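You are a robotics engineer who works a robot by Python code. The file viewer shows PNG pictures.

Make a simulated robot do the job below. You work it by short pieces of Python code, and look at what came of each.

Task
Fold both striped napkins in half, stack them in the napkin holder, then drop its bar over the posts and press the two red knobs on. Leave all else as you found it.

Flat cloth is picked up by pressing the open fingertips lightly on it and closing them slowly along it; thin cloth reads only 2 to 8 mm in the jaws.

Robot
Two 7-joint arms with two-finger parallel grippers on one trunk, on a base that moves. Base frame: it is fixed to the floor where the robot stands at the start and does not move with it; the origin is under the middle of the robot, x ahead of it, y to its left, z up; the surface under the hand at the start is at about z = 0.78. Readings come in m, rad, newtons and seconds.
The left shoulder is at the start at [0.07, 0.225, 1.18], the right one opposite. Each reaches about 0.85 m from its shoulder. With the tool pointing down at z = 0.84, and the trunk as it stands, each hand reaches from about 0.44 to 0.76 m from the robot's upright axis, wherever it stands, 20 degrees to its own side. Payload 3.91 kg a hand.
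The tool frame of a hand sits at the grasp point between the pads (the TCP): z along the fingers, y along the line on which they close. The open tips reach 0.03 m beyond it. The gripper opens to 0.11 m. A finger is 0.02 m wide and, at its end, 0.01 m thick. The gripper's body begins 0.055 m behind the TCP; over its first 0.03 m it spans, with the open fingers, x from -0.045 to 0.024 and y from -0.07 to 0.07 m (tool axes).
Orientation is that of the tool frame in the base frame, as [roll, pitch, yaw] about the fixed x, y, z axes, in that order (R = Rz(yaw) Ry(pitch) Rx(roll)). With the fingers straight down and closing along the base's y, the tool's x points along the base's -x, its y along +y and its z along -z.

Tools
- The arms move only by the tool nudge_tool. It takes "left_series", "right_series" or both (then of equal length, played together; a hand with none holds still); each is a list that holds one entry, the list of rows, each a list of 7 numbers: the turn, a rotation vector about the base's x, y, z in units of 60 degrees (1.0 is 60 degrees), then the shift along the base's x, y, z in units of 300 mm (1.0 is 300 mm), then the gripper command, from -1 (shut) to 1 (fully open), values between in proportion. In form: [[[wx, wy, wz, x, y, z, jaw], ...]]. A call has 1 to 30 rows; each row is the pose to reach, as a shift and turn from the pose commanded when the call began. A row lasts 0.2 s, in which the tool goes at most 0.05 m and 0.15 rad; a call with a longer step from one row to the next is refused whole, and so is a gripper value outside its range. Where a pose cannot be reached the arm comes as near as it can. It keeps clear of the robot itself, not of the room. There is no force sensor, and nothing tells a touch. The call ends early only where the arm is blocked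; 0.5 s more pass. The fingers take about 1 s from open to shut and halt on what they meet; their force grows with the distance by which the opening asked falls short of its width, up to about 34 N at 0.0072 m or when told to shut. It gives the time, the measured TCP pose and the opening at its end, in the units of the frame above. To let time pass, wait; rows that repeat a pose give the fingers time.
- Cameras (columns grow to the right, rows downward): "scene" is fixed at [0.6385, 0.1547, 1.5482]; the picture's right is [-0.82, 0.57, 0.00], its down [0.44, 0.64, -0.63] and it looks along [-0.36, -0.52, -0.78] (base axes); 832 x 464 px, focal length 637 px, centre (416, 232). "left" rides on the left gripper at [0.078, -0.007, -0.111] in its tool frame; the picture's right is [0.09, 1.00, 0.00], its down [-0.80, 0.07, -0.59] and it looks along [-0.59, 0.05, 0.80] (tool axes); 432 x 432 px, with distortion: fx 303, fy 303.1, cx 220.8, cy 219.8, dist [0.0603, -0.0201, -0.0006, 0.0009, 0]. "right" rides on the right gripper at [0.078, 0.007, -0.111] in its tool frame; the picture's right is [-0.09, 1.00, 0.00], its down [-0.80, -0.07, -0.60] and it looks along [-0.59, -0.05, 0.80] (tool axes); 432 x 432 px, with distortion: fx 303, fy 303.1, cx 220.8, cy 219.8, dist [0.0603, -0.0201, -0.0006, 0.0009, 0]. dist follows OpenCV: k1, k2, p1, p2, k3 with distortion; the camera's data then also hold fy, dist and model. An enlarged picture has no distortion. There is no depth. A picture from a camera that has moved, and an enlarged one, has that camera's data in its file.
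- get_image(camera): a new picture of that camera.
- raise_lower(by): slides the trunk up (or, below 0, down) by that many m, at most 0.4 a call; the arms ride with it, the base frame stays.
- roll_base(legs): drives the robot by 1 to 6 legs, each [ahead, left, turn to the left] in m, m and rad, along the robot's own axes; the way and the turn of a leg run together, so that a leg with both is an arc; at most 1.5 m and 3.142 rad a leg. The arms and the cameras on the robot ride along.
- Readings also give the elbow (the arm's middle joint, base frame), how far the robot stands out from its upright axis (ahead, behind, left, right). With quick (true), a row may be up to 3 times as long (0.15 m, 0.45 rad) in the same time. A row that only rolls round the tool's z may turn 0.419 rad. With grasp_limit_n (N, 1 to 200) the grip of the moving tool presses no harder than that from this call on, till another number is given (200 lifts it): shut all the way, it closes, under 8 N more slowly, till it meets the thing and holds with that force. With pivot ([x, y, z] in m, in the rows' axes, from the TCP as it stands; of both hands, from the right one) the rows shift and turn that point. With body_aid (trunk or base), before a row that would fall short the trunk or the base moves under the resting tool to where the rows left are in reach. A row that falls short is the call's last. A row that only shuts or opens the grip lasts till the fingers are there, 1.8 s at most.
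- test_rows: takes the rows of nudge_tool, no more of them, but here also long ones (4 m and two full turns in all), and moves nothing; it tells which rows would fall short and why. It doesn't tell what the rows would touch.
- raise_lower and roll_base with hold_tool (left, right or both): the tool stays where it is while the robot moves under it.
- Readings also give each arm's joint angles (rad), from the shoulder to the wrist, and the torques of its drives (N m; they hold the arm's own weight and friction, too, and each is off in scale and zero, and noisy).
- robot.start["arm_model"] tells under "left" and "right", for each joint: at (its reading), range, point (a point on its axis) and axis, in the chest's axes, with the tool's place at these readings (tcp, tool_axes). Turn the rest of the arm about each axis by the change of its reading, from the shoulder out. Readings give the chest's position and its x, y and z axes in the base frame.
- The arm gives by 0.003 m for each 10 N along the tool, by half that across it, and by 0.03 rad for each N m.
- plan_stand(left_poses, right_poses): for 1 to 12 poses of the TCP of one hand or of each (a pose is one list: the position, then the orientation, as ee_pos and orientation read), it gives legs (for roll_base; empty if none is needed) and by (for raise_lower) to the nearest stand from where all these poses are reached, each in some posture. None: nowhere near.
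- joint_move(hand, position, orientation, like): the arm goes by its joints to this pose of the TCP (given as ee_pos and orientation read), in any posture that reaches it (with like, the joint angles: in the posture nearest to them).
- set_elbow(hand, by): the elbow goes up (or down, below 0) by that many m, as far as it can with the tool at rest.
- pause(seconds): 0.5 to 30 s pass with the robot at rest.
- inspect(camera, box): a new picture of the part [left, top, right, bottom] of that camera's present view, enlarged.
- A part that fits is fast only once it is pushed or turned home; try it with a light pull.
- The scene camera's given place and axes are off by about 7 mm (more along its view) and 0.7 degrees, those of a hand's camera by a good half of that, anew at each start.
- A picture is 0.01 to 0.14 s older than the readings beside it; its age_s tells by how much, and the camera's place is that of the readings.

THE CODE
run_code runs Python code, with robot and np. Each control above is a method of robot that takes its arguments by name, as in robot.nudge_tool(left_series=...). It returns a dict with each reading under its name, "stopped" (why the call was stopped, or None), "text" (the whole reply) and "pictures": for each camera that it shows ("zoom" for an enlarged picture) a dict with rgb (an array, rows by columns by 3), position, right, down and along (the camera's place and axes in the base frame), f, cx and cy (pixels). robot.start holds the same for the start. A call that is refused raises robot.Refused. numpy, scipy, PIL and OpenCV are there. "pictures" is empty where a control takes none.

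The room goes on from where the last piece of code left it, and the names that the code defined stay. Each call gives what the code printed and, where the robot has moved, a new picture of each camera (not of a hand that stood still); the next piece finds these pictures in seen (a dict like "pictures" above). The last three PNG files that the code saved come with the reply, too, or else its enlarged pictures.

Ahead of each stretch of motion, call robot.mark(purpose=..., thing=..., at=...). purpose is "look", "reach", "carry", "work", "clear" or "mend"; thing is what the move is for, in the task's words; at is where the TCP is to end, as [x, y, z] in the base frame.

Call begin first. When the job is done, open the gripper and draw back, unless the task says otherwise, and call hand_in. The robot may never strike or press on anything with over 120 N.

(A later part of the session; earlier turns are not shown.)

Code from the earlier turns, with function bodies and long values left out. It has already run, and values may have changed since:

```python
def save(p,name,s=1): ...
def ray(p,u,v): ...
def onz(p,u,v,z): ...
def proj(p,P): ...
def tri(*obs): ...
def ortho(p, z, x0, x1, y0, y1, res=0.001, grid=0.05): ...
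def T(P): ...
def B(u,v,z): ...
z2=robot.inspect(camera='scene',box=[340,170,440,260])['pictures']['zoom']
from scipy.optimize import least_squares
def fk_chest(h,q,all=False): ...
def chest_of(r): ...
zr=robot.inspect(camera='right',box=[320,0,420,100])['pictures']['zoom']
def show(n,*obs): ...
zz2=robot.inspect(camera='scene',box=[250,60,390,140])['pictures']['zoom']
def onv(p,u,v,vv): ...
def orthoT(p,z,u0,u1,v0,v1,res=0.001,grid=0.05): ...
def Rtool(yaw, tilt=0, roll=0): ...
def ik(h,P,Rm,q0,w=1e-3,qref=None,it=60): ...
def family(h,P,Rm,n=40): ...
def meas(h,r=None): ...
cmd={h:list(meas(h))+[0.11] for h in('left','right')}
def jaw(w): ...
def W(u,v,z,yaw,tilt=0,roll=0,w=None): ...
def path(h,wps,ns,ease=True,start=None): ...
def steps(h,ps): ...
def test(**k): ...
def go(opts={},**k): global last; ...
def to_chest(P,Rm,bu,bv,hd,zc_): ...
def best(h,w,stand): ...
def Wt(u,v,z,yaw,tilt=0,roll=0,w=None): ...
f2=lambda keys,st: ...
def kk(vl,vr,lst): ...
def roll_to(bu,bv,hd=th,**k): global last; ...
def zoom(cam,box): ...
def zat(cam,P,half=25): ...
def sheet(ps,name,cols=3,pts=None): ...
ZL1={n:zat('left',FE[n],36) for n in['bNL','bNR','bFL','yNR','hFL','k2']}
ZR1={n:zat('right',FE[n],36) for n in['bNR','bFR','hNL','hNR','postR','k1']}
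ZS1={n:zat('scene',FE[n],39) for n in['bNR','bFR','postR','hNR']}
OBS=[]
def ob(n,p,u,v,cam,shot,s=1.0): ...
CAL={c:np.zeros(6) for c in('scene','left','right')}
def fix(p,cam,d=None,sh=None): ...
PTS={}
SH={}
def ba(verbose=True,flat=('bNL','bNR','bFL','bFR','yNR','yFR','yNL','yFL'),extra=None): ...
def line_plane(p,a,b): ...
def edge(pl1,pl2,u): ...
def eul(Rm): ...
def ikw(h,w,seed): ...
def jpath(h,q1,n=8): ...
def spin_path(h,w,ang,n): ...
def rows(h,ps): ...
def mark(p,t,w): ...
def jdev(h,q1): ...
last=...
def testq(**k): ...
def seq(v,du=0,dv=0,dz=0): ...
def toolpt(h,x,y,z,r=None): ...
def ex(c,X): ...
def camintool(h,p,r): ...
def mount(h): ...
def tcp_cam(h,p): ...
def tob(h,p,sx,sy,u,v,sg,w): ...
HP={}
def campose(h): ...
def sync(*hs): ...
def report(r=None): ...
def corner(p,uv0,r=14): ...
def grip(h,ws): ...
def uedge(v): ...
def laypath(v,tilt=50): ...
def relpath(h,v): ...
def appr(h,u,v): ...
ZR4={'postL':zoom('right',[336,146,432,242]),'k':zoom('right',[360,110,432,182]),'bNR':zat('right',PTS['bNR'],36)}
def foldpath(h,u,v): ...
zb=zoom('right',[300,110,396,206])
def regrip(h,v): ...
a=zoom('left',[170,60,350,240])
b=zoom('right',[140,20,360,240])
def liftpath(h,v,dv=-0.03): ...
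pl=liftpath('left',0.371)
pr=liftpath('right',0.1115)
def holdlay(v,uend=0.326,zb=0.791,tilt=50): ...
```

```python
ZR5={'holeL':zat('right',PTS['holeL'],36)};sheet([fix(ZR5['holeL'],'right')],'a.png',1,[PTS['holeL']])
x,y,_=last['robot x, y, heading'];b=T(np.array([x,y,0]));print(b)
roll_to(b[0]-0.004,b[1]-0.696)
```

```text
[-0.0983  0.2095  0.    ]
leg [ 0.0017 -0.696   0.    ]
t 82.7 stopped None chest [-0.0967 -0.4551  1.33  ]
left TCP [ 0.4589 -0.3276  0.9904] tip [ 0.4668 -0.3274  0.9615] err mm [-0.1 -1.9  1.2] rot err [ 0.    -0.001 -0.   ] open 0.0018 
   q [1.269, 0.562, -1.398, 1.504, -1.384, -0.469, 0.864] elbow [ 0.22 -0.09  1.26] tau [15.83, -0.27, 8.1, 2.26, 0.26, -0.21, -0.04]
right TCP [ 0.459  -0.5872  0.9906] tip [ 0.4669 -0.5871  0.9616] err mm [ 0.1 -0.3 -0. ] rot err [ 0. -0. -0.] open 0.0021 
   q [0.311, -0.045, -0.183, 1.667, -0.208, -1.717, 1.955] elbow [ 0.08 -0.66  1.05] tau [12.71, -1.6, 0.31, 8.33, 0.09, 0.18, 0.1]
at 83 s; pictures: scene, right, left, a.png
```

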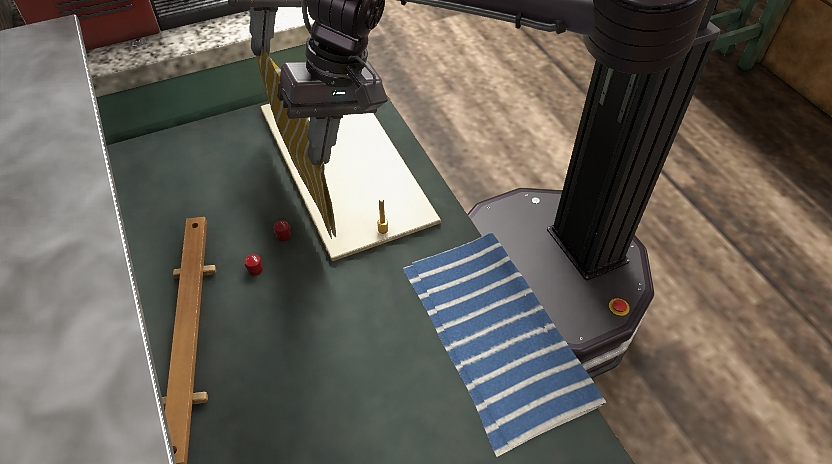

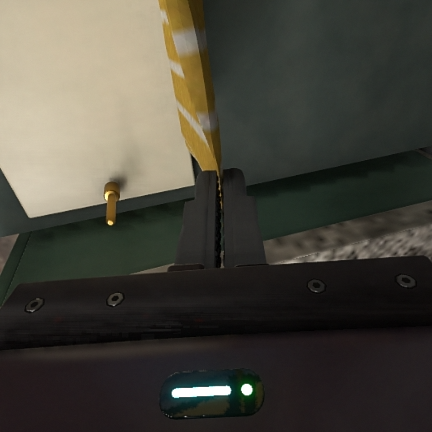

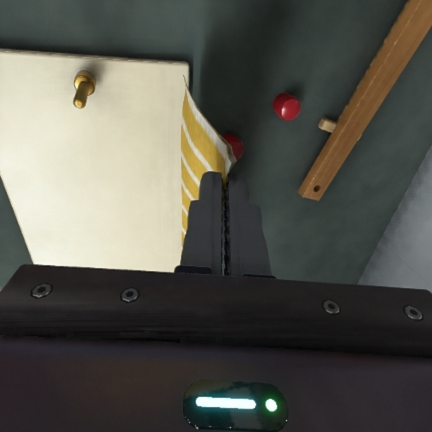

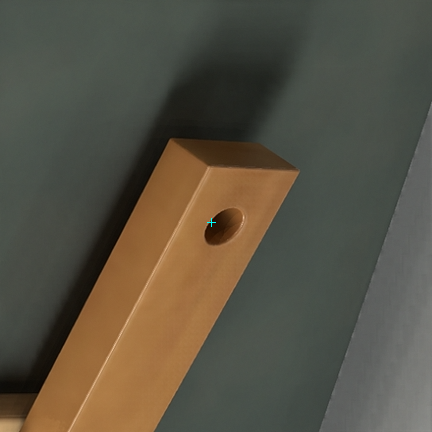

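```python
ZL6={n:zat('left',PTS[n],36) for n in('postL','k2','holeR')};ZR6={'postR':zat('right',PTS['postR'],36)}
ZL6['c']=zoom('left',[150,50,222,122]);zs=zoom('scene',[290,190,400,252])
sheet([fix(p,p['cam']) for p in [ZL6['postL'],ZL6['k2'],ZL6['holeR'],ZR6['postR'],ZL6['c']]],'a.png',3,list(PTS.values()));save(zs,'b.png')
```

```text
at 84 s; pictures: a.png, b.png
```

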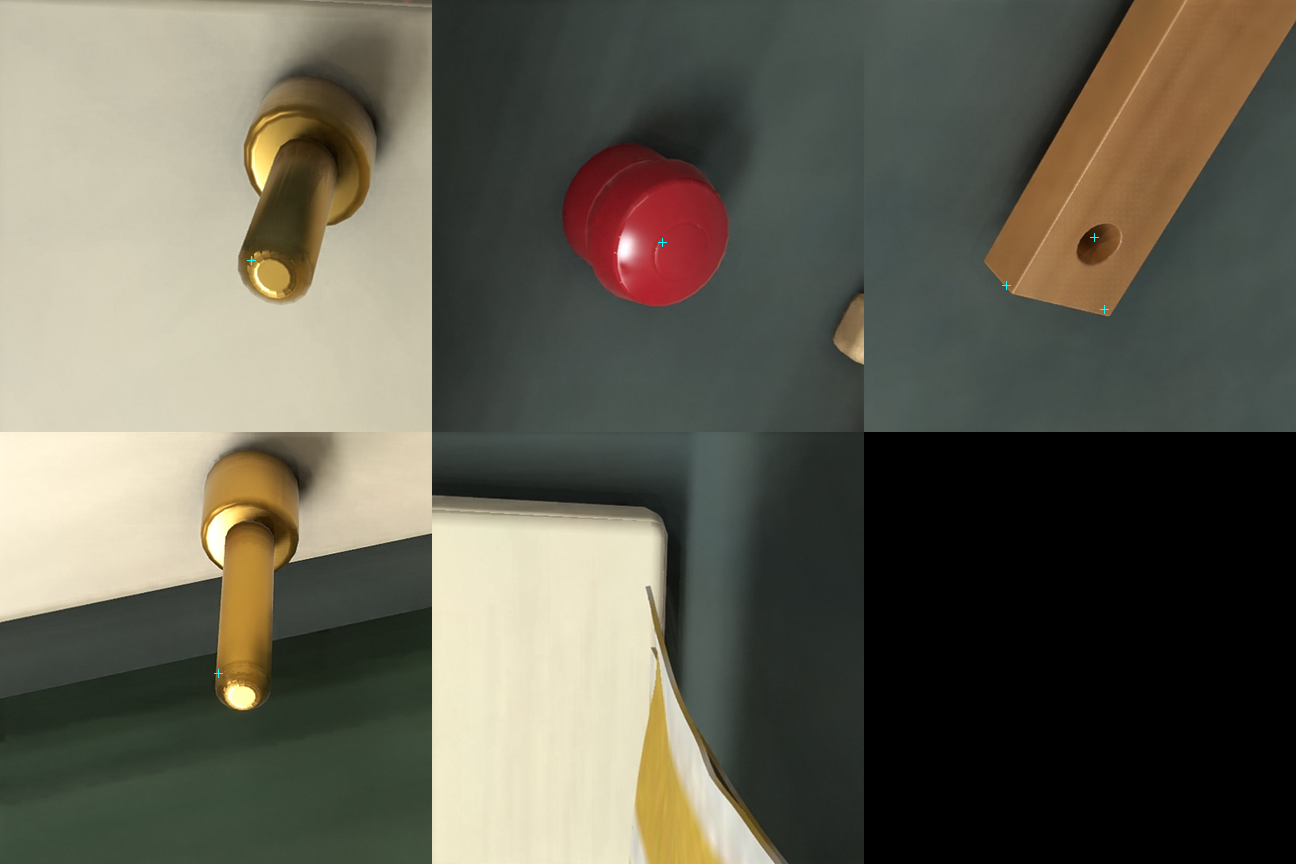

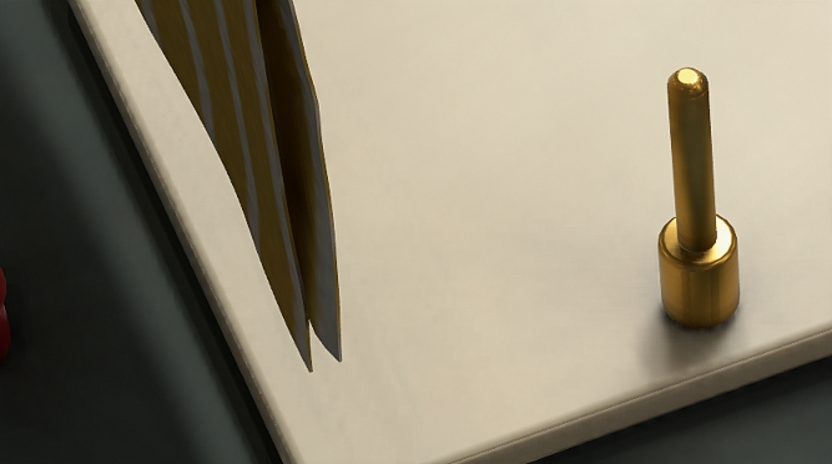

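```python
ob('postL',ZL6['postL'],272,276,'left','l6',1.5);ob('k2',ZL6['k2'],683-432,250,'left','l6',1.5);ob('holeR',ZL6['holeR'],1099-864,244,'left','l6');ob('barNR',ZL6['holeR'],1013-864,293,'left','l6');ob('barFR',ZL6['holeR'],1110-864,316,'left','l6')
ob('postR',ZR6['postR'],241,696-432,'right','r6',1.5);ob('holeL',ZR5['holeL'],224,226,'right','r5');ob('postL',zs,688,76,'scene','s')
import inspect as _i
SHP=np.array([.0008,.0008,.0008,.0015,.0015,.0015])
def ba(verbose=True,flat=('bNL','bNR','bFL','bFR','yNR','yFR'),extra=None):
    names=sorted({o[0] for o in OBS if sum(1 for x in OBS if x[0]==o[0])>1});obs=[o for o in OBS if o[0] in names]
    shots=sorted({o[5] for o in obs if o[4]!='scene'});cams=['scene','left','right']
    X0=[PTS[n] if n in PTS else tri(*[(o[1],o[2],o[3]) for o in obs if o[0]==n])[0] for n in names]
    x0=np.r_[np.concatenate([CAL[c] for c in cams]),np.concatenate([SH.get(k,np.zeros(6)) for k in shots]),np.ravel(X0)]
    def un(x): return dict(zip(cams,x[:18].reshape(3,6))),dict(zip(shots,x[18:18+6*len(shots)].reshape(-1,6))),dict(zip(names,x[18+6*len(shots):].reshape(-1,3)))
    def res(x):
        c,s,X=un(x);r=[]
        for n,p,u,v,cam,shot,sg in obs: r+=list((proj(fix(p,cam,c[cam],s.get(shot)),X[n])-[u,v])/sg)
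        r+=list(c['scene']/[.005,.005,.008,.009,.009,.009])
        for h in cams[1:]: r+=list(c[h]/[.003,.003,.004,.005,.005,.005])
        for k in shots: r+=list(s[k]/SHP)
        r+=[(X[n][2]-0.781)/0.0007 for n in flat if n in X]
        if 'postL' in X: r+=[(X['postL'][2]-X['postR'][2])/0.0002]
        if 'holeL' in X: r+=[(X['holeL'][2]-X['holeR'][2])/0.0002]
        r+=[(X['k1'][2]-X['k2'][2])/0.0003]
        if extra: r+=list(extra(c,X))
        return np.array(r)
    sol=least_squares(res,x0,x_scale=1e-3,loss='soft_l1',f_scale=2,max_nfev=15);c,s,X=un(sol.x);CAL.update(c);PTS.update(X);SH.update(s)
    cov=np.linalg.inv(sol.jac.T@sol.jac);cs,_,sd=un(np.sqrt(np.diag(cov)))
    if verbose:
        for k in cams:print(k,c[k],'sd',cs[k])
        for n in names:
            if n not in flat: print(n,T(X[n]),'sd',sd[n])
        rr=sol.fun[:2*len(obs)].reshape(-1,2);print('rms',rr.std().round(2),[(o[0],o[5],r.round(1)) for o,r in zip(obs,rr) if np.abs(r).max()>2.5])
        print('post span',np.linalg.norm(X['postL']-X['postR']),'hole span',np.linalg.norm(X['holeL']-X['holeR']))
ba(extra=ex)
vc=(T(PTS['postL'])[1]+T(PTS['postR'])[1])/2;print('centre v',vc)
def holdlay(v,uend=0.329,zb=0.791,tilt=50,hang=0.135):
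    return [Wt(uend+hang+0.006,v,zb+hang+0.007,-90,15),Wt(uend+hang-0.020,v,zb+hang-0.024,-90,19),Wt(uend+0.058,v,zb+0.060,-90,33),Wt(uend,v,zb+0.0125,-90,tilt)]
pl=path('left',holdlay(vc-0.0025+0.13),[6,3,5,8]);pr=path('right',holdlay(vc-0.0025-0.13),[6,3,5,8]);print(testq(left=pl,right=pr),steps('left',pl))
```

```text
scene [-0.0038  0.0038  0.0086  0.0006  0.0058  0.0057] sd [0.0024 0.0015 0.0012 0.0016 0.0025 0.0015]
left [-0.0002 -0.0029 -0.0039  0.0015 -0.0092  0.    ] sd [0.0005 0.0004 0.0007 0.0018 0.0019 0.0016]
right [ 0.0004 -0.0011 -0.0034  0.0041 -0.0028  0.0061] sd [0.0005 0.0004 0.0006 0.0017 0.0017 0.0017]
barFR [ 0.6519 -0.451   0.8052] sd [0.0007 0.0008 0.0008]
barNR [ 0.6256 -0.4429  0.8052] sd [0.0006 0.0008 0.0007]
holeL [ 0.7426 -0.1038  0.8055] sd [0.0008 0.001  0.0007]
holeR [ 0.6433 -0.4319  0.8054] sd [0.0006 0.0008 0.0007]
k1 [ 0.5261 -0.3785  0.8065] sd [0.0006 0.0006 0.0006]
k2 [ 0.5827 -0.3343  0.8063] sd [0.0006 0.0006 0.0006]
postL [ 0.3875 -0.3146  0.8591] sd [0.0005 0.0005 0.0005]
postR [ 0.3844 -0.6576  0.8591] sd [0.0007 0.0008 0.0005]
tNR [ 0.2479 -0.6954  0.7794] sd [0.0009 0.0013 0.0013]
rms 0.72 [('k2', 'r0', array([2. , 3.4])), ('k2', 'l6', array([-3.9,  0.6]))]
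post span 0.34300235699445863 hole span 0.3428120992220776
centre v -0.4861346004435451
['every row is in reach'] (np.float64(0.018), 0.055)
at 84 s; pictures: scene
```

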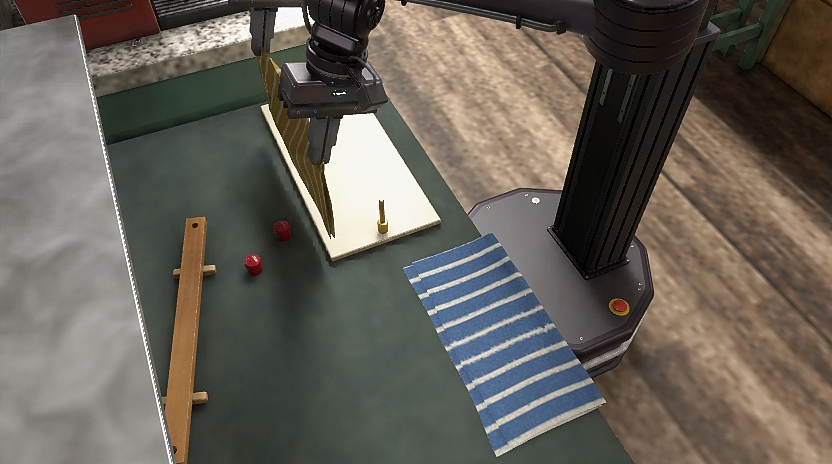

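```python
mark('carry','folded yellow napkin',pr[-1])
go(left=pl,right=pr)
def holderview(name='b.png',z=0.794):
    zs=zoom('scene',[190,70,550,270]);save(orthoT(fix(zs,'scene'),z,0.25,0.52,-0.72,-0.26,0.0004),name);return zs
holderview();
```

```text
t 88.9 stopped None chest [-0.0982 -0.4572  1.3297]
left TCP [ 0.306  -0.3593  0.8233] tip [ 0.3289 -0.3593  0.804 ] err mm [-0.1 -0.7  0.5] rot err [-0.002 -0.     0.002] open 0.0018 
   q [1.237, 0.347, -2.55, 1.789, 0.23, -1.293, 0.682] elbow [ 0.23 -0.14  1.22] tau [11.69, -0.96, 4.02, 3.05, 0.61, -0.57, -0.01]
right TCP [ 0.3046 -0.6181  0.8228] tip [ 0.3276 -0.6182  0.8035] err mm [-1.4  0.5  0. ] rot err [-0.002  0.003 -0.001] open 0.0021 
   q [-0.3, 0.522, -0.735, 1.812, 0.588, -0.545, 1.986] elbow [-0.1  -0.82  1.07] tau [2.96, 2.46, 2.11, 8.28, 0.6, 0.7, 0.13]
at 89 s; pictures: scene, right, left, b.png
```

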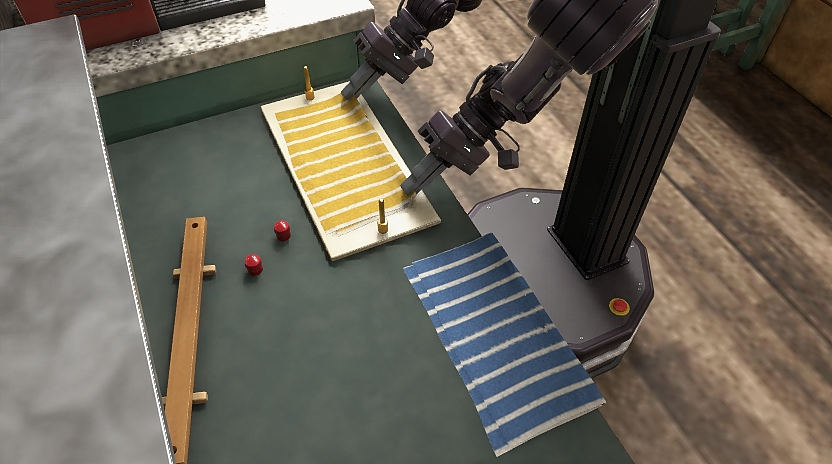

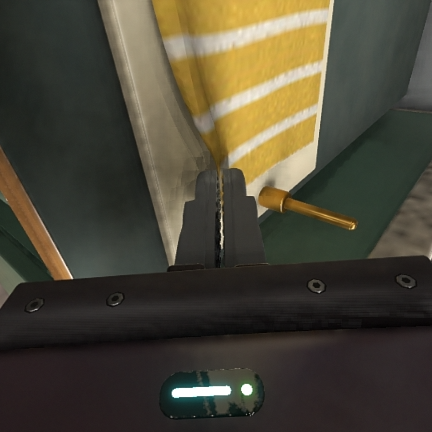

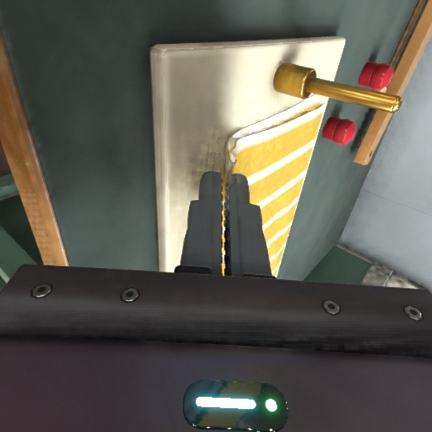

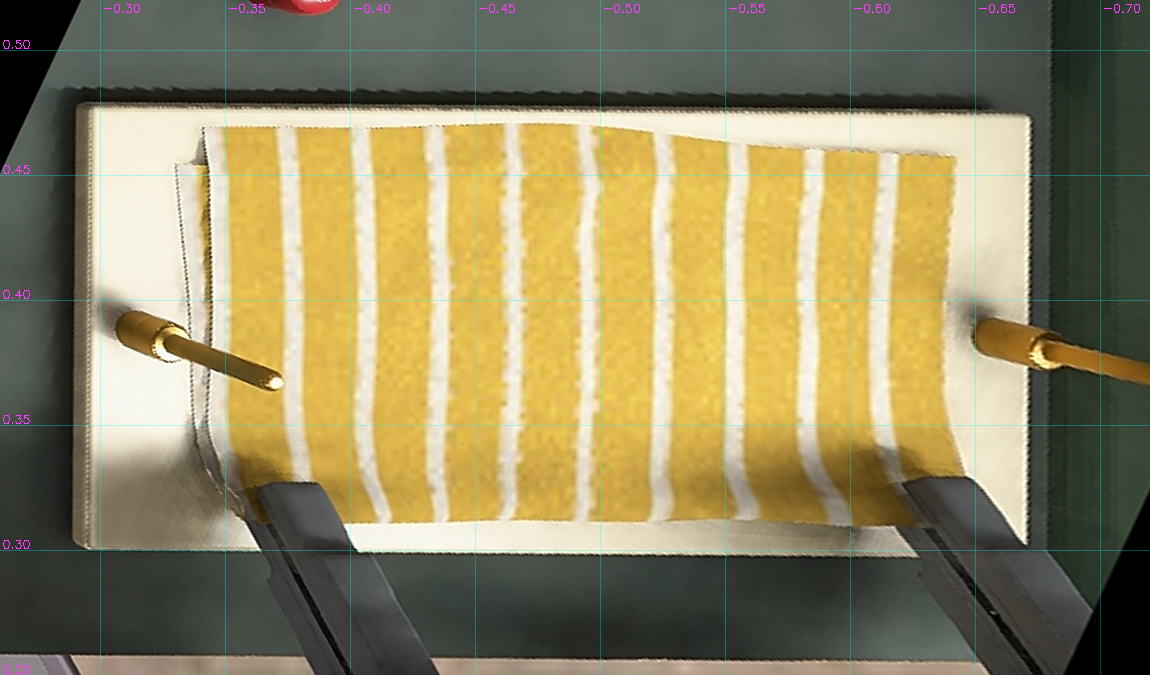

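```python
def relhold(h):
    t=T(cmd[h][0]+0.03*cmd[h][1][:,2]);u,v,z=t
    return path(h,[Wt(u+0.004,v,z+0.006,-90,50,w=0.02),Wt(u-0.035,v,z+0.008,-90,50,w=0.028),Wt(0.222,v,0.812,-90,50,w=0.05)],[3,4,5])
pl=relhold('left');pr=relhold('right');print(testq(left=pl,right=pr))
print([ (T(p+Rm@[0,-w/2-0.01,0.03])[[0,2]].round(3)) for p,Rm,w in pr])
```

```text
['left hand would fall short: row 10 (row 10: joint 3, 5 at its end (1 is at the shoulder); short by 0.019 m and 0.0 rad; another posture of the arm reaches the last pose; with body_aid the robot looks for a place from which the rows are in reach)']
[array([0.322, 0.795]), array([0.321, 0.795]), array([0.32 , 0.794]), array([0.315, 0.794]), array([0.305, 0.794]), array([0.292, 0.794]), array([0.279, 0.793]), array([0.262, 0.792]), array([0.242, 0.79 ]), array([0.221, 0.788]), array([0.206, 0.786]), array([0.2  , 0.785])]
at 89 s; pictures: scene
```

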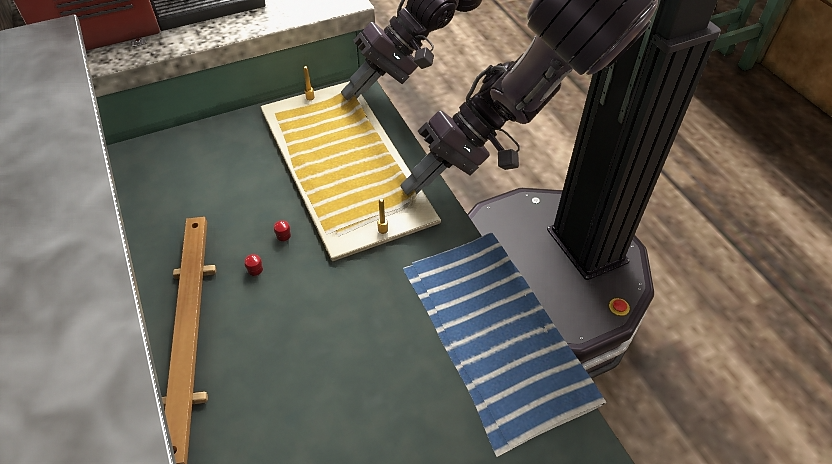

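```python
def relhold(h,dv=0.05,ue=0.222,ze=0.812,tl=50,ns=[3,4,6]):
    t=T(cmd[h][0]+0.03*cmd[h][1][:,2]);u,v,z=t
    return path(h,[Wt(u+0.004,v,z+0.006,-90,50,w=0.02),Wt(u-0.035,v+0.002,z+0.009,-90,50,w=0.028),Wt(ue,v+dv,ze,-90,tl,w=0.05)],ns)
for a in[dict(),dict(dv=0.08),dict(tl=44),dict(tl=44,dv=0.06,ns=[3,4,8]),dict(tl=40,dv=0.05,ze=0.82)]:
    pl=relhold('left',**a);pr=relhold('right',**a);print(a,testq(left=pl,right=pr))
```

```text
{} ['every row is in reach']
{'dv': 0.08} ['every row is in reach']
{'tl': 44} ['every row is in reach']
{'tl': 44, 'dv': 0.06, 'ns': [3, 4, 8]} ['every row is in reach']
{'tl': 40, 'dv': 0.05, 'ze': 0.82} ['every row is in reach']
at 89 s; pictures: scene
```

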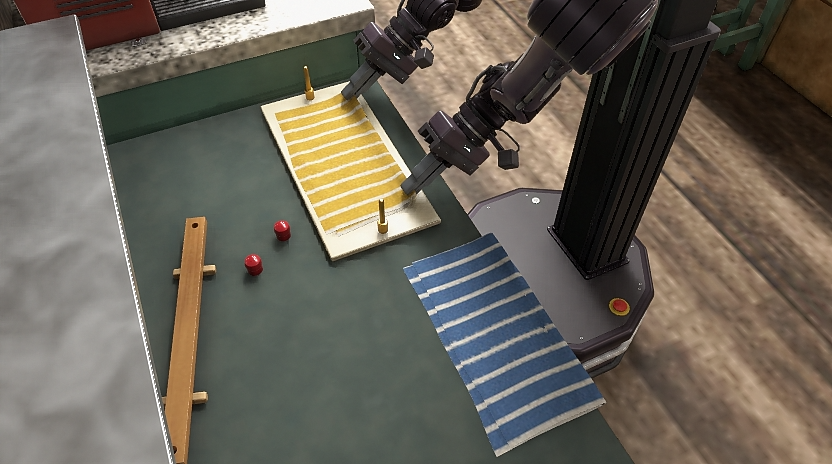

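```python
pl=relhold('left',dv=0.06,ns=[3,4,7]);pr=relhold('right',dv=0.06,ns=[3,4,7]);print(testq(left=pl,right=pr))
mark('clear','folded yellow napkin',pr[-1])
go(left=pl,right=pr);holderview();
```

```text
['every row is in reach']
t 92.6 stopped None chest [-0.1001 -0.4559  1.33  ]
left TCP [ 0.1987 -0.2981  0.8323] tip [ 0.2218 -0.2982  0.8131] err mm [-0.3  0.5  1. ] rot err [-0.004 -0.004  0.003] open 0.0496 
   q [0.534, 0.724, -2.203, 1.878, 1.456, -0.874, -0.796] elbow [ 0.08 -0.04  1.12] tau [4.31, 2.01, 2.03, 6.56, 0.72, 0.62, -0.05]
right TCP [ 0.1972 -0.5568  0.8317] tip [ 0.2201 -0.5567  0.8124] err mm [-1.8  1.8  0.4] rot err [0.004 0.004 0.003] open 0.0501 
   q [-0.476, 0.447, -0.941, 1.897, 0.913, -0.407, 1.768] elbow [-0.15 -0.8   1.08] tau [-1.44, 0.15, -0.2, 8.23, 0.27, 0.74, 0.09]
at 93 s; pictures: scene, right, left, b.png
```

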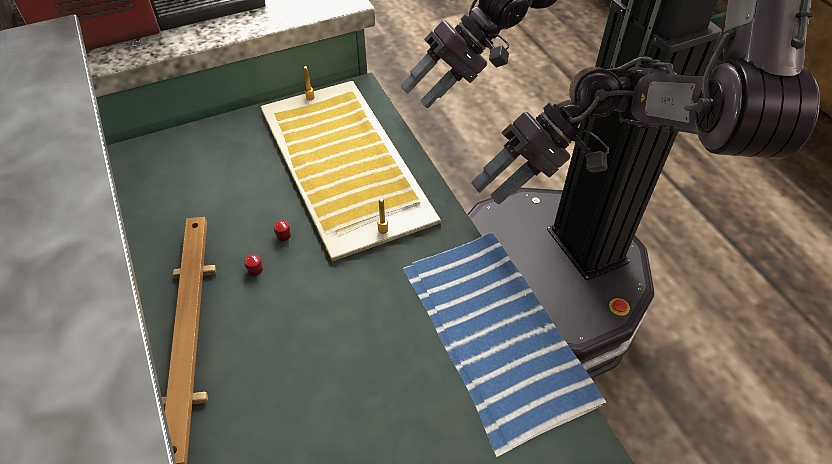

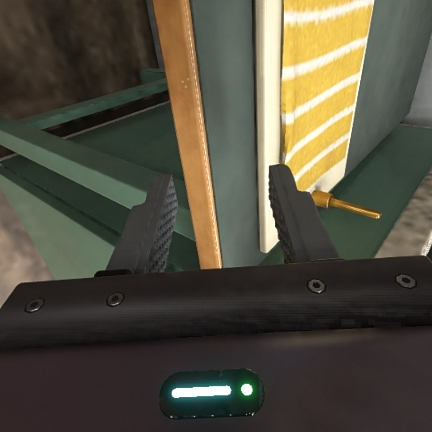

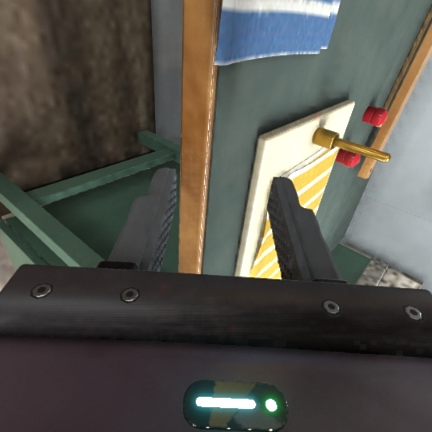

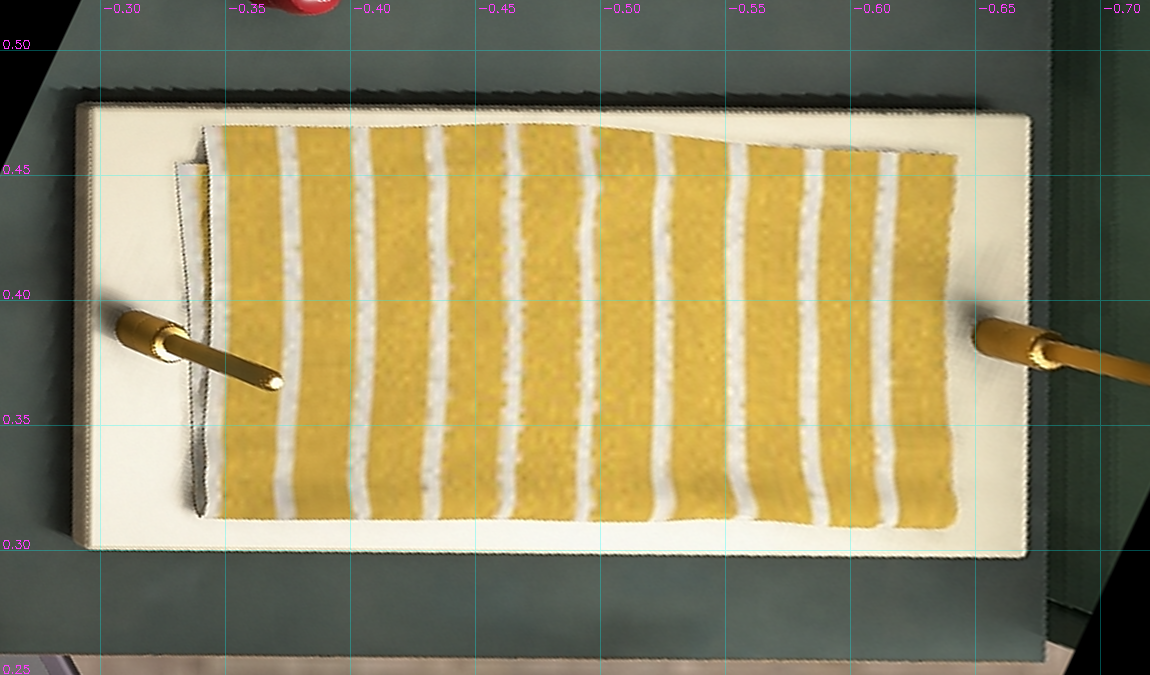

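```python
mark('reach','folded blue napkin',Wt(uedge(-0.2225)+0.002,-0.2225,0.7865,-90,50))
def roll_by(du,dv,**k):
    x,y,_=last['robot x, y, heading'];b=T(np.array([x,y,0]));return roll_to(b[0]+du,b[1]+dv,**k)
roll_by(0.001,0.335)
a=zoom('left',[190,70,360,240]);b=zoom('right',[180,70,350,240]);sheet([a,b],'a.png',2)
```

```text
leg [-0.0008  0.335   0.    ]
t 95.3 stopped None chest [-0.1013 -0.1263  1.3294]
left TCP [0.1969 0.0329 0.8327] tip [0.22   0.033  0.8135] err mm [0. 0. 0.] rot err [0. 0. 0.] open 0.0496 
   q [0.534, 0.724, -2.203, 1.878, 1.456, -0.874, -0.796] elbow [0.08 0.28 1.12] tau [5.02, 2.66, 1.71, 6.68, 0.66, 0.68, 0.02]
right TCP [ 0.1992 -0.2266  0.8318] tip [ 0.2222 -0.2264  0.8125] err mm [0. 0. 0.] rot err [0. 0. 0.] open 0.0501 
   q [-0.476, 0.447, -0.941, 1.897, 0.913, -0.408, 1.768] elbow [-0.15 -0.47  1.08] tau [-0.61, -0.27, -0.37, 8.02, 0.37, 0.7, 0.09]
at 95 s; pictures: scene, right, left, a.png
```

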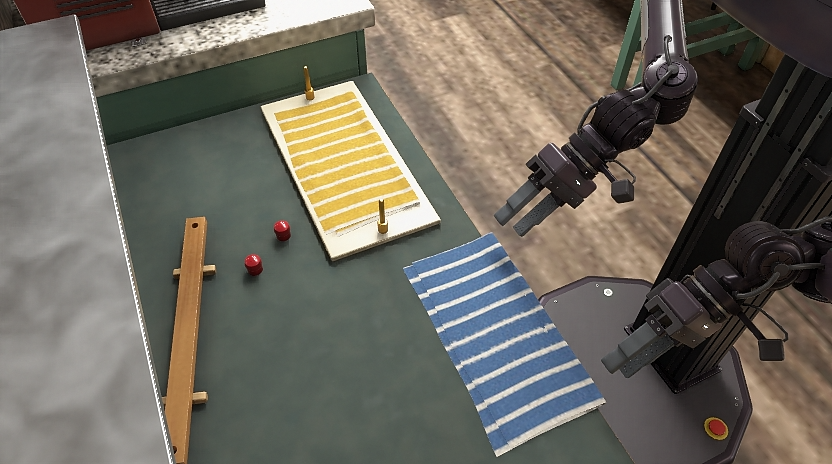

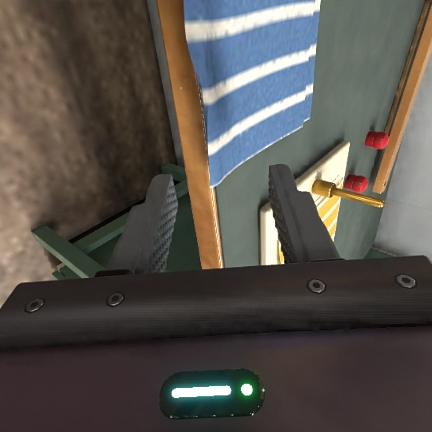

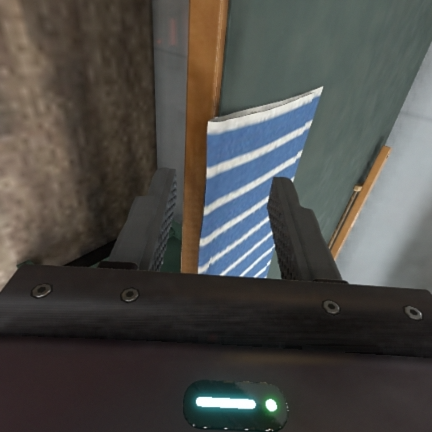

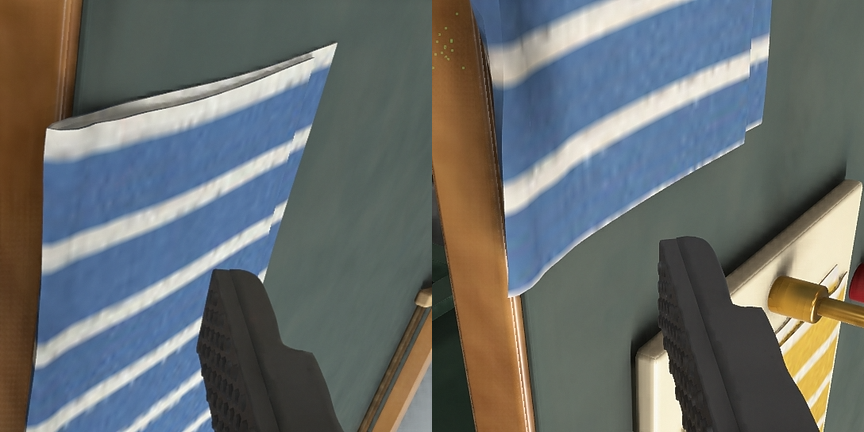

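```python
def regrip2(h,v):
    u=uedge(v)+0.002
    return path(h,[Wt(u-0.018,v,0.791,-90,50,w=0.052),Wt(u-0.001,v,0.786,-90,50,w=0.046),Wt(u,v,0.786,-90,50,w=0.028),Wt(u,v,0.786,-90,50,w=0.0)],[4,3,2,1])
pl=regrip2('left',0.034);pr=regrip2('right',-0.2225);print(testq(left=pl,right=pr))
go(left=pl,right=pr)
a=zoom('left',[170,60,350,240]);b=zoom('right',[140,20,360,240]);sheet([a,b],'a.png',2)
sc1=zoom('scene',[380,215,640,464]);save(orthoT(fix(sc1,'scene'),0.783,0.2,0.45,-0.3,0.1,0.0004),'b.png')
```

```text
['every row is in reach']
t 99.0 stopped None chest [-0.099  -0.128   1.3295]
left TCP [0.2307 0.0345 0.8049] tip [0.2537 0.0346 0.7856] err mm [-0.1  0.5 -0.4] rot err [-0.001  0.001  0.004] open 0.002 
   q [0.473, 0.756, -2.018, 1.777, 1.183, -0.833, -0.648] elbow [0.07 0.29 1.12] tau [5.32, 3.34, 1.98, 6.45, 0.8, 0.51, -0.01]
right TCP [ 0.2266 -0.2216  0.8054] tip [ 0.2495 -0.2216  0.7861] err mm [-2.1  0.9  0.1] rot err [ 0.001  0.    -0.001] open 0.0023 
   q [-0.4, 0.382, -0.908, 1.766, 0.845, -0.41, 1.822] elbow [-0.13 -0.45  1.06] tau [-0.29, -0.42, -0.22, 7.33, 0.43, 0.67, 0.12]
at 99 s; pictures: scene, right, left, a.png, b.png
```

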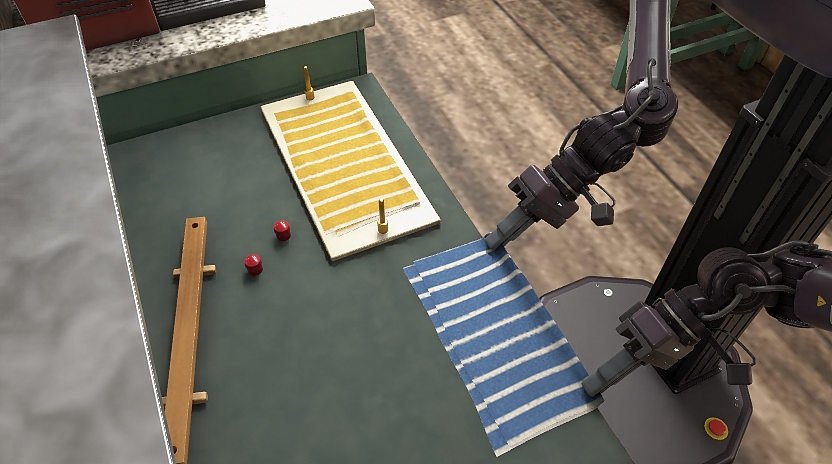

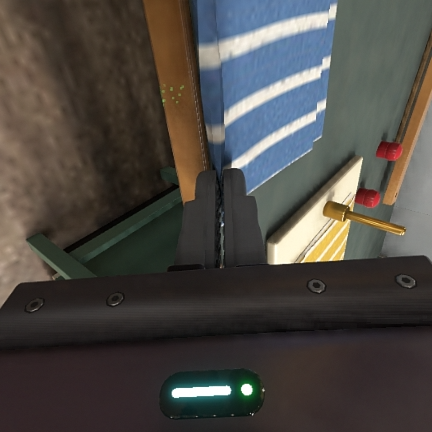

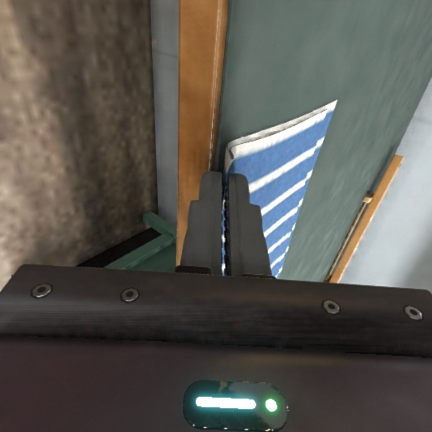

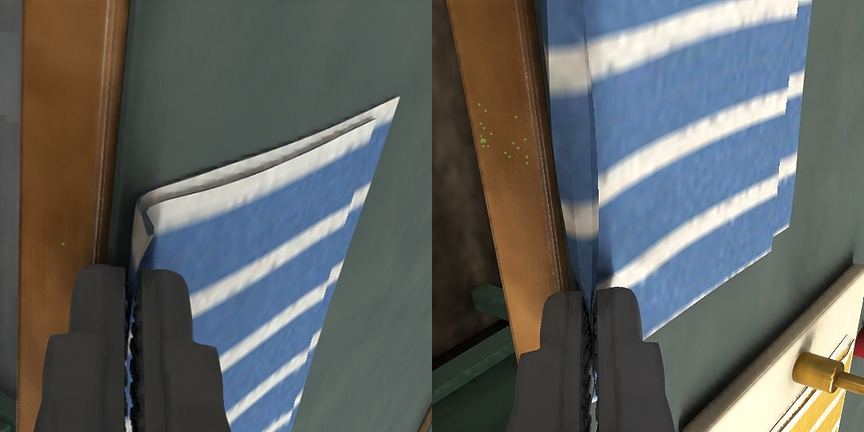

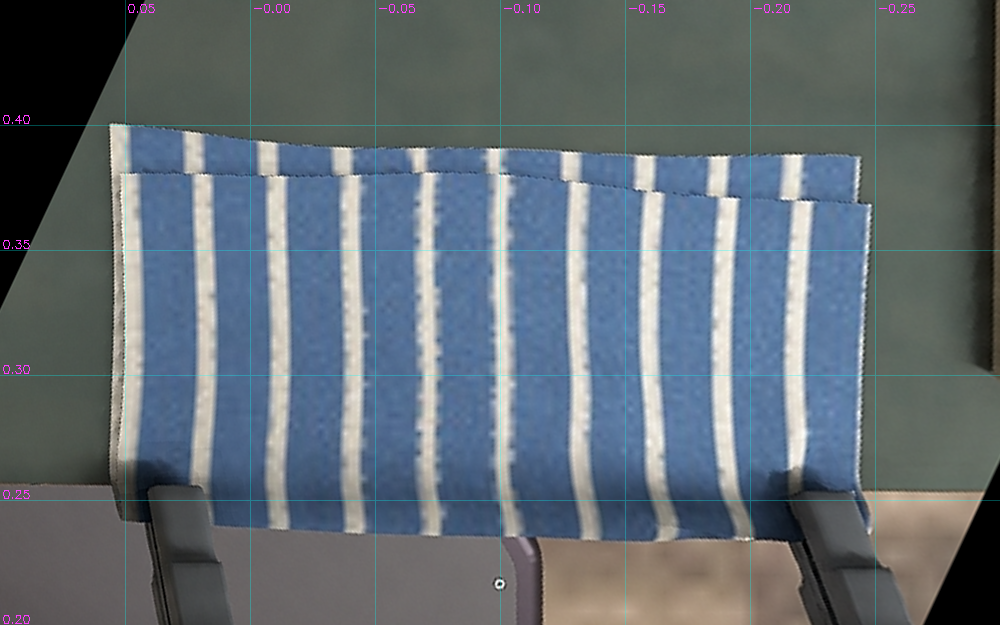

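```python
def liftpath(h,v,dv=-0.02):
    return path(h,[Wt(0.31,v,0.852,-90,32),Wt(0.39,v+dv*0.3,0.938,-90,18),Wt(0.468,v+dv,0.970,-90,15)],[6,5,6])
pl=liftpath('left',0.034);pr=liftpath('right',-0.2225);print(testq(left=pl,right=pr))
mark('carry','folded blue napkin',Wt(0.324,-0.614,0.81,-90,50))
go(left=pl,right=pr)
c=(T(cmd['left'][0])[1]+T(cmd['right'][0])[1])/2
roll_by(0,-0.4855-c)
```

```text
['every row is in reach']
t 102.8 stopped None chest [-0.097  -0.1264  1.3278]
left TCP [0.462  0.0138 0.9985] tip [0.4698 0.0139 0.9696] err mm [ 1.7 -0.2 -0.5] rot err [ 0.004 -0.001 -0.   ] open 0.0019 
   q [1.321, 0.581, -1.44, 1.508, -1.375, -0.417, 0.855] elbow [0.22 0.25 1.27] tau [16.25, 0.16, 8.39, 1.77, 0.17, -0.19, -0.03]
right TCP [ 0.4574 -0.2426  0.9981] tip [ 0.4653 -0.2426  0.9692] err mm [-2.8 -0.1 -0.8] rot err [ 0.001 -0.003 -0.001] open 0.0023 
   q [0.394, 0.059, -0.468, 1.644, 0.611, -1.765, 1.431] elbow [ 0.1  -0.36  1.06] tau [13.0, -2.01, 2.05, 7.79, -0.04, 0.12, 0.09]
leg [-0.0005 -0.3712  0.    ]
t 105.4 stopped None chest [-0.0974 -0.5102  1.3285]
left TCP [ 0.461  -0.3629  0.9971] tip [ 0.4687 -0.3629  0.9681] err mm [-1.5  4.1 -1.6] rot err [-0.005  0.003  0.001] open 0.0019 
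   q [1.321, 0.581, -1.438, 1.506, -1.377, -0.417, 0.855] elbow [ 0.22 -0.13  1.27] tau [15.73, 1.48, 8.07, 1.88, 0.26, -0.32, -0.06]
right TCP [ 0.4574 -0.6217  0.9992] tip [ 0.4652 -0.6217  0.9702] err mm [ 2.6 -3.   0.2] rot err [ 0.    -0.002  0.002] open 0.0023 
   q [0.396, 0.059, -0.469, 1.644, 0.611, -1.765, 1.433] elbow [ 0.1  -0.74  1.06] tau [13.2, -2.36, 1.53, 8.0, -0.05, 0.21, 0.17]
at 106 s; pictures: scene, right, left
```

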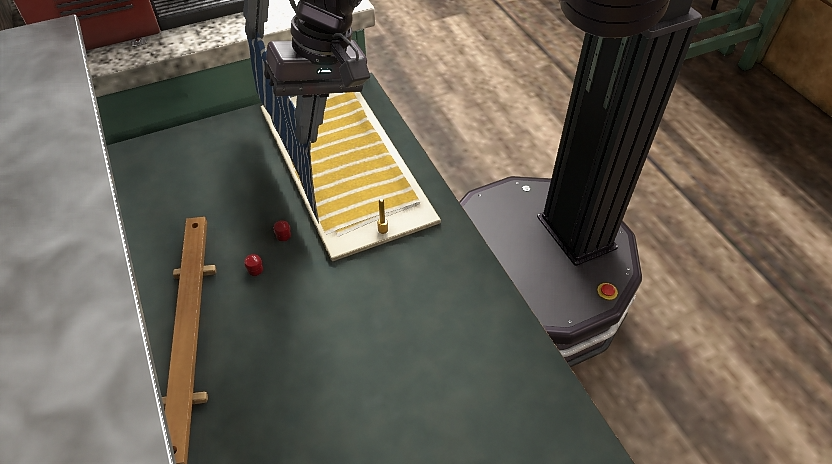

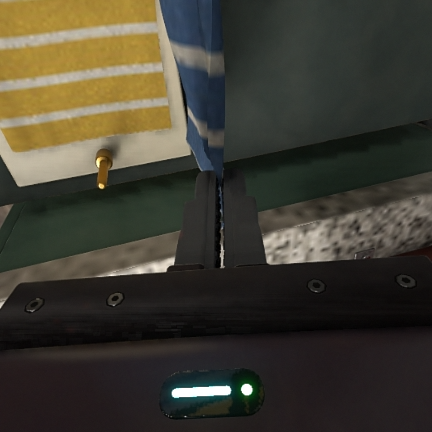

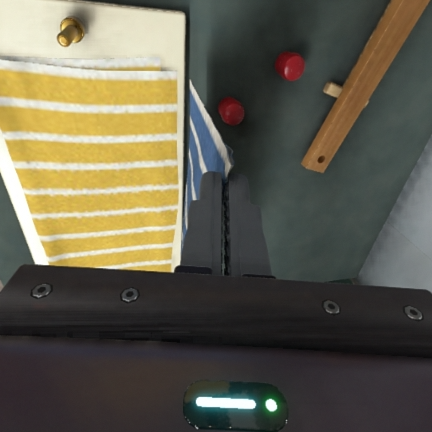

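```python
sync();report()
def holdlay2(v,uend=0.325):
    return [Wt(0.468,v,0.945,-90,15),Wt(0.445,v,0.911,-90,19),Wt(0.385,v,0.857,-90,33),Wt(uend,v,0.8115,-90,50)]
pl=path('left',holdlay2(-0.484+0.128),[4,3,5,8]);pr=path('right',holdlay2(-0.484-0.128),[4,3,5,8]);print(testq(left=pl,right=pr),steps('left',pl))
ZL7={n:zat('left',PTS[n],36) for n in('postL','k1','k2','holeR')};ZR7={'postR':zat('right',PTS['postR'],36)}
sheet([fix(p,p['cam']) for p in list(ZL7.values())+[ZR7['postR']]],'a.png',3,list(PTS.values()))
pl_=fix(HP['left'],'left');print('table back edge',T(onz(pl_,431,135,0.78)),T(onz(pl_,356,281,0.78)))
```

```text
t 105.4 stopped None chest [-0.0974 -0.5102  1.3285]
left TCP [ 0.462  -0.3657  0.9985] tip [ 0.4698 -0.3656  0.9695] err mm [0. 0. 0.] rot err [0. 0. 0.] open 0.0019 
   q [1.321, 0.581, -1.438, 1.506, -1.377, -0.417, 0.855] elbow [ 0.22 -0.13  1.27] tau [15.73, 1.48, 8.07, 1.88, 0.26, -0.32, -0.06]
right TCP [ 0.4577 -0.6205  0.9973] tip [ 0.4655 -0.6205  0.9684] err mm [0. 0. 0.] rot err [0. 0. 0.] open 0.0023 
   q [0.396, 0.059, -0.469, 1.644, 0.611, -1.765, 1.433] elbow [ 0.1  -0.74  1.06] tau [13.2, -2.36, 1.53, 8.0, -0.05, 0.21, 0.17]
['every row is in reach'] (np.float64(0.0191), 0.055)
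table back edge [ 0.8228 -0.4184  0.78  ] [ 0.8223 -0.7128  0.78  ]
at 106 s; pictures: scene, a.png
```

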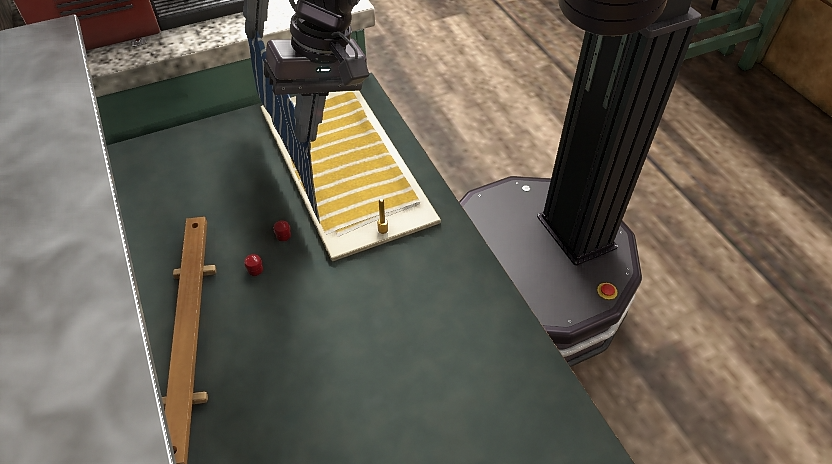

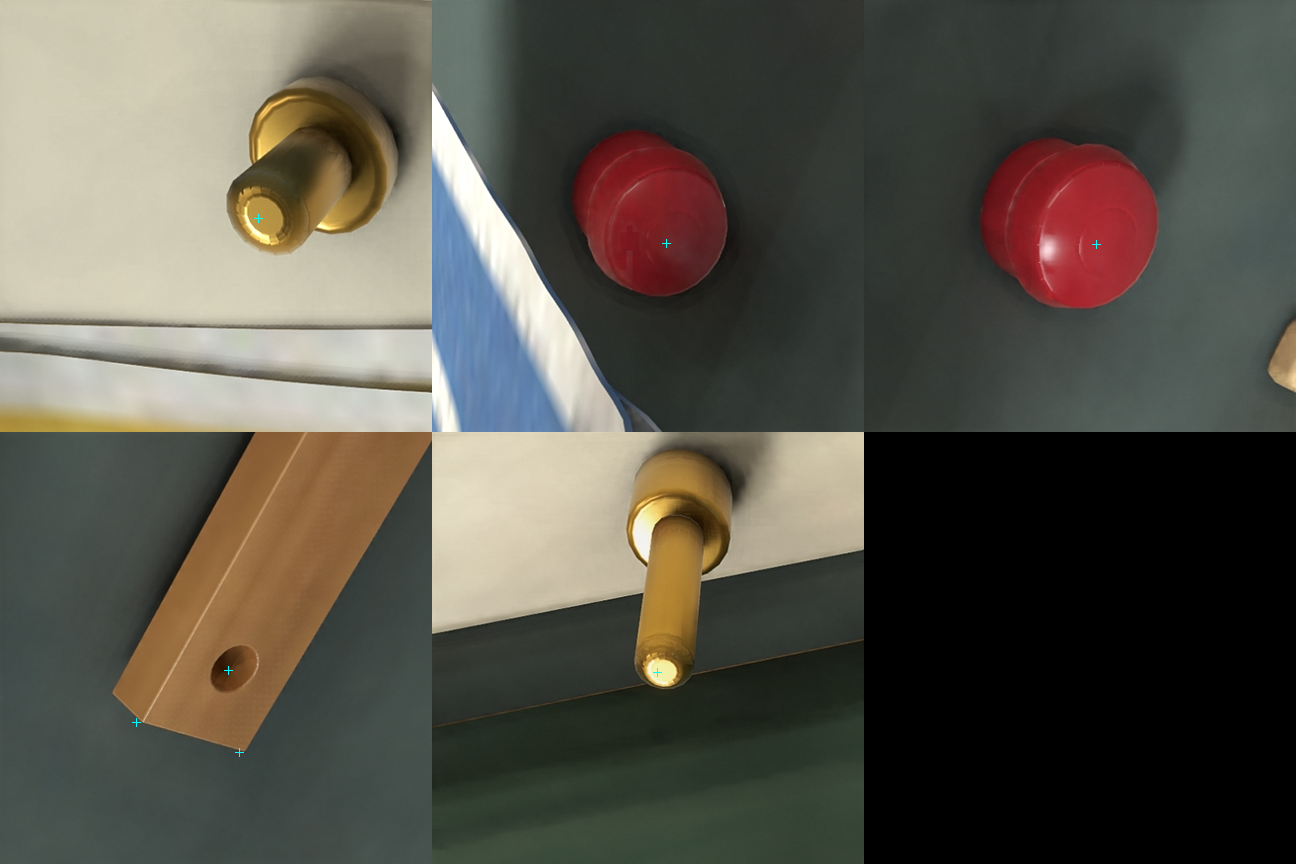

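```python
ob('postL',ZL7['postL'],263,217,'left','l7',1.5);ob('k1',ZL7['k1'],671-432,238,'left','l7',4);ob('k2',ZL7['k2'],1106-864,240,'left','l7',3);ob('holeR',ZL7['holeR'],234,669-432,'left','l7');ob('barNR',ZL7['holeR'],143,722-432,'left','l7');ob('barFR',ZL7['holeR'],245,751-432,'left','l7')
ob('postR',ZR7['postR'],662-432,672-432,'right','r7',1.5)
pl=path('left',holdlay2(-0.484+0.1275),[4,3,5,8]);pr=path('right',holdlay2(-0.484-0.1275),[4,3,5,8])
go(left=pl,right=pr);holderview(z=0.797);
```

```text
t 110.8 stopped None chest [-0.1002 -0.505   1.3274]
left TCP [ 0.3023 -0.3547  0.8303] tip [ 0.3253 -0.3547  0.811 ] err mm [ 0.3  1.8 -0.5] rot err [ 0.006  0.001 -0.002] open 0.0019 
   q [1.1, 0.602, -2.499, 1.824, 0.817, -1.136, -0.002] elbow [ 0.19 -0.12  1.2 ] tau [9.99, 0.5, 3.41, 4.34, 0.87, -0.28, -0.12]
right TCP [ 0.3009 -0.6128  0.8308] tip [ 0.3239 -0.6127  0.8114] err mm [-1.1 -1.3 -0. ] rot err [0.006 0.004 0.001] open 0.0023 
   q [-0.45, 0.15, -0.539, 1.819, 0.541, -0.459, 1.599] elbow [-0.15 -0.76  1.05] tau [1.64, -1.03, -0.12, 8.64, 0.11, 0.68, 0.08]
at 111 s; pictures: scene, right, left, b.png
```

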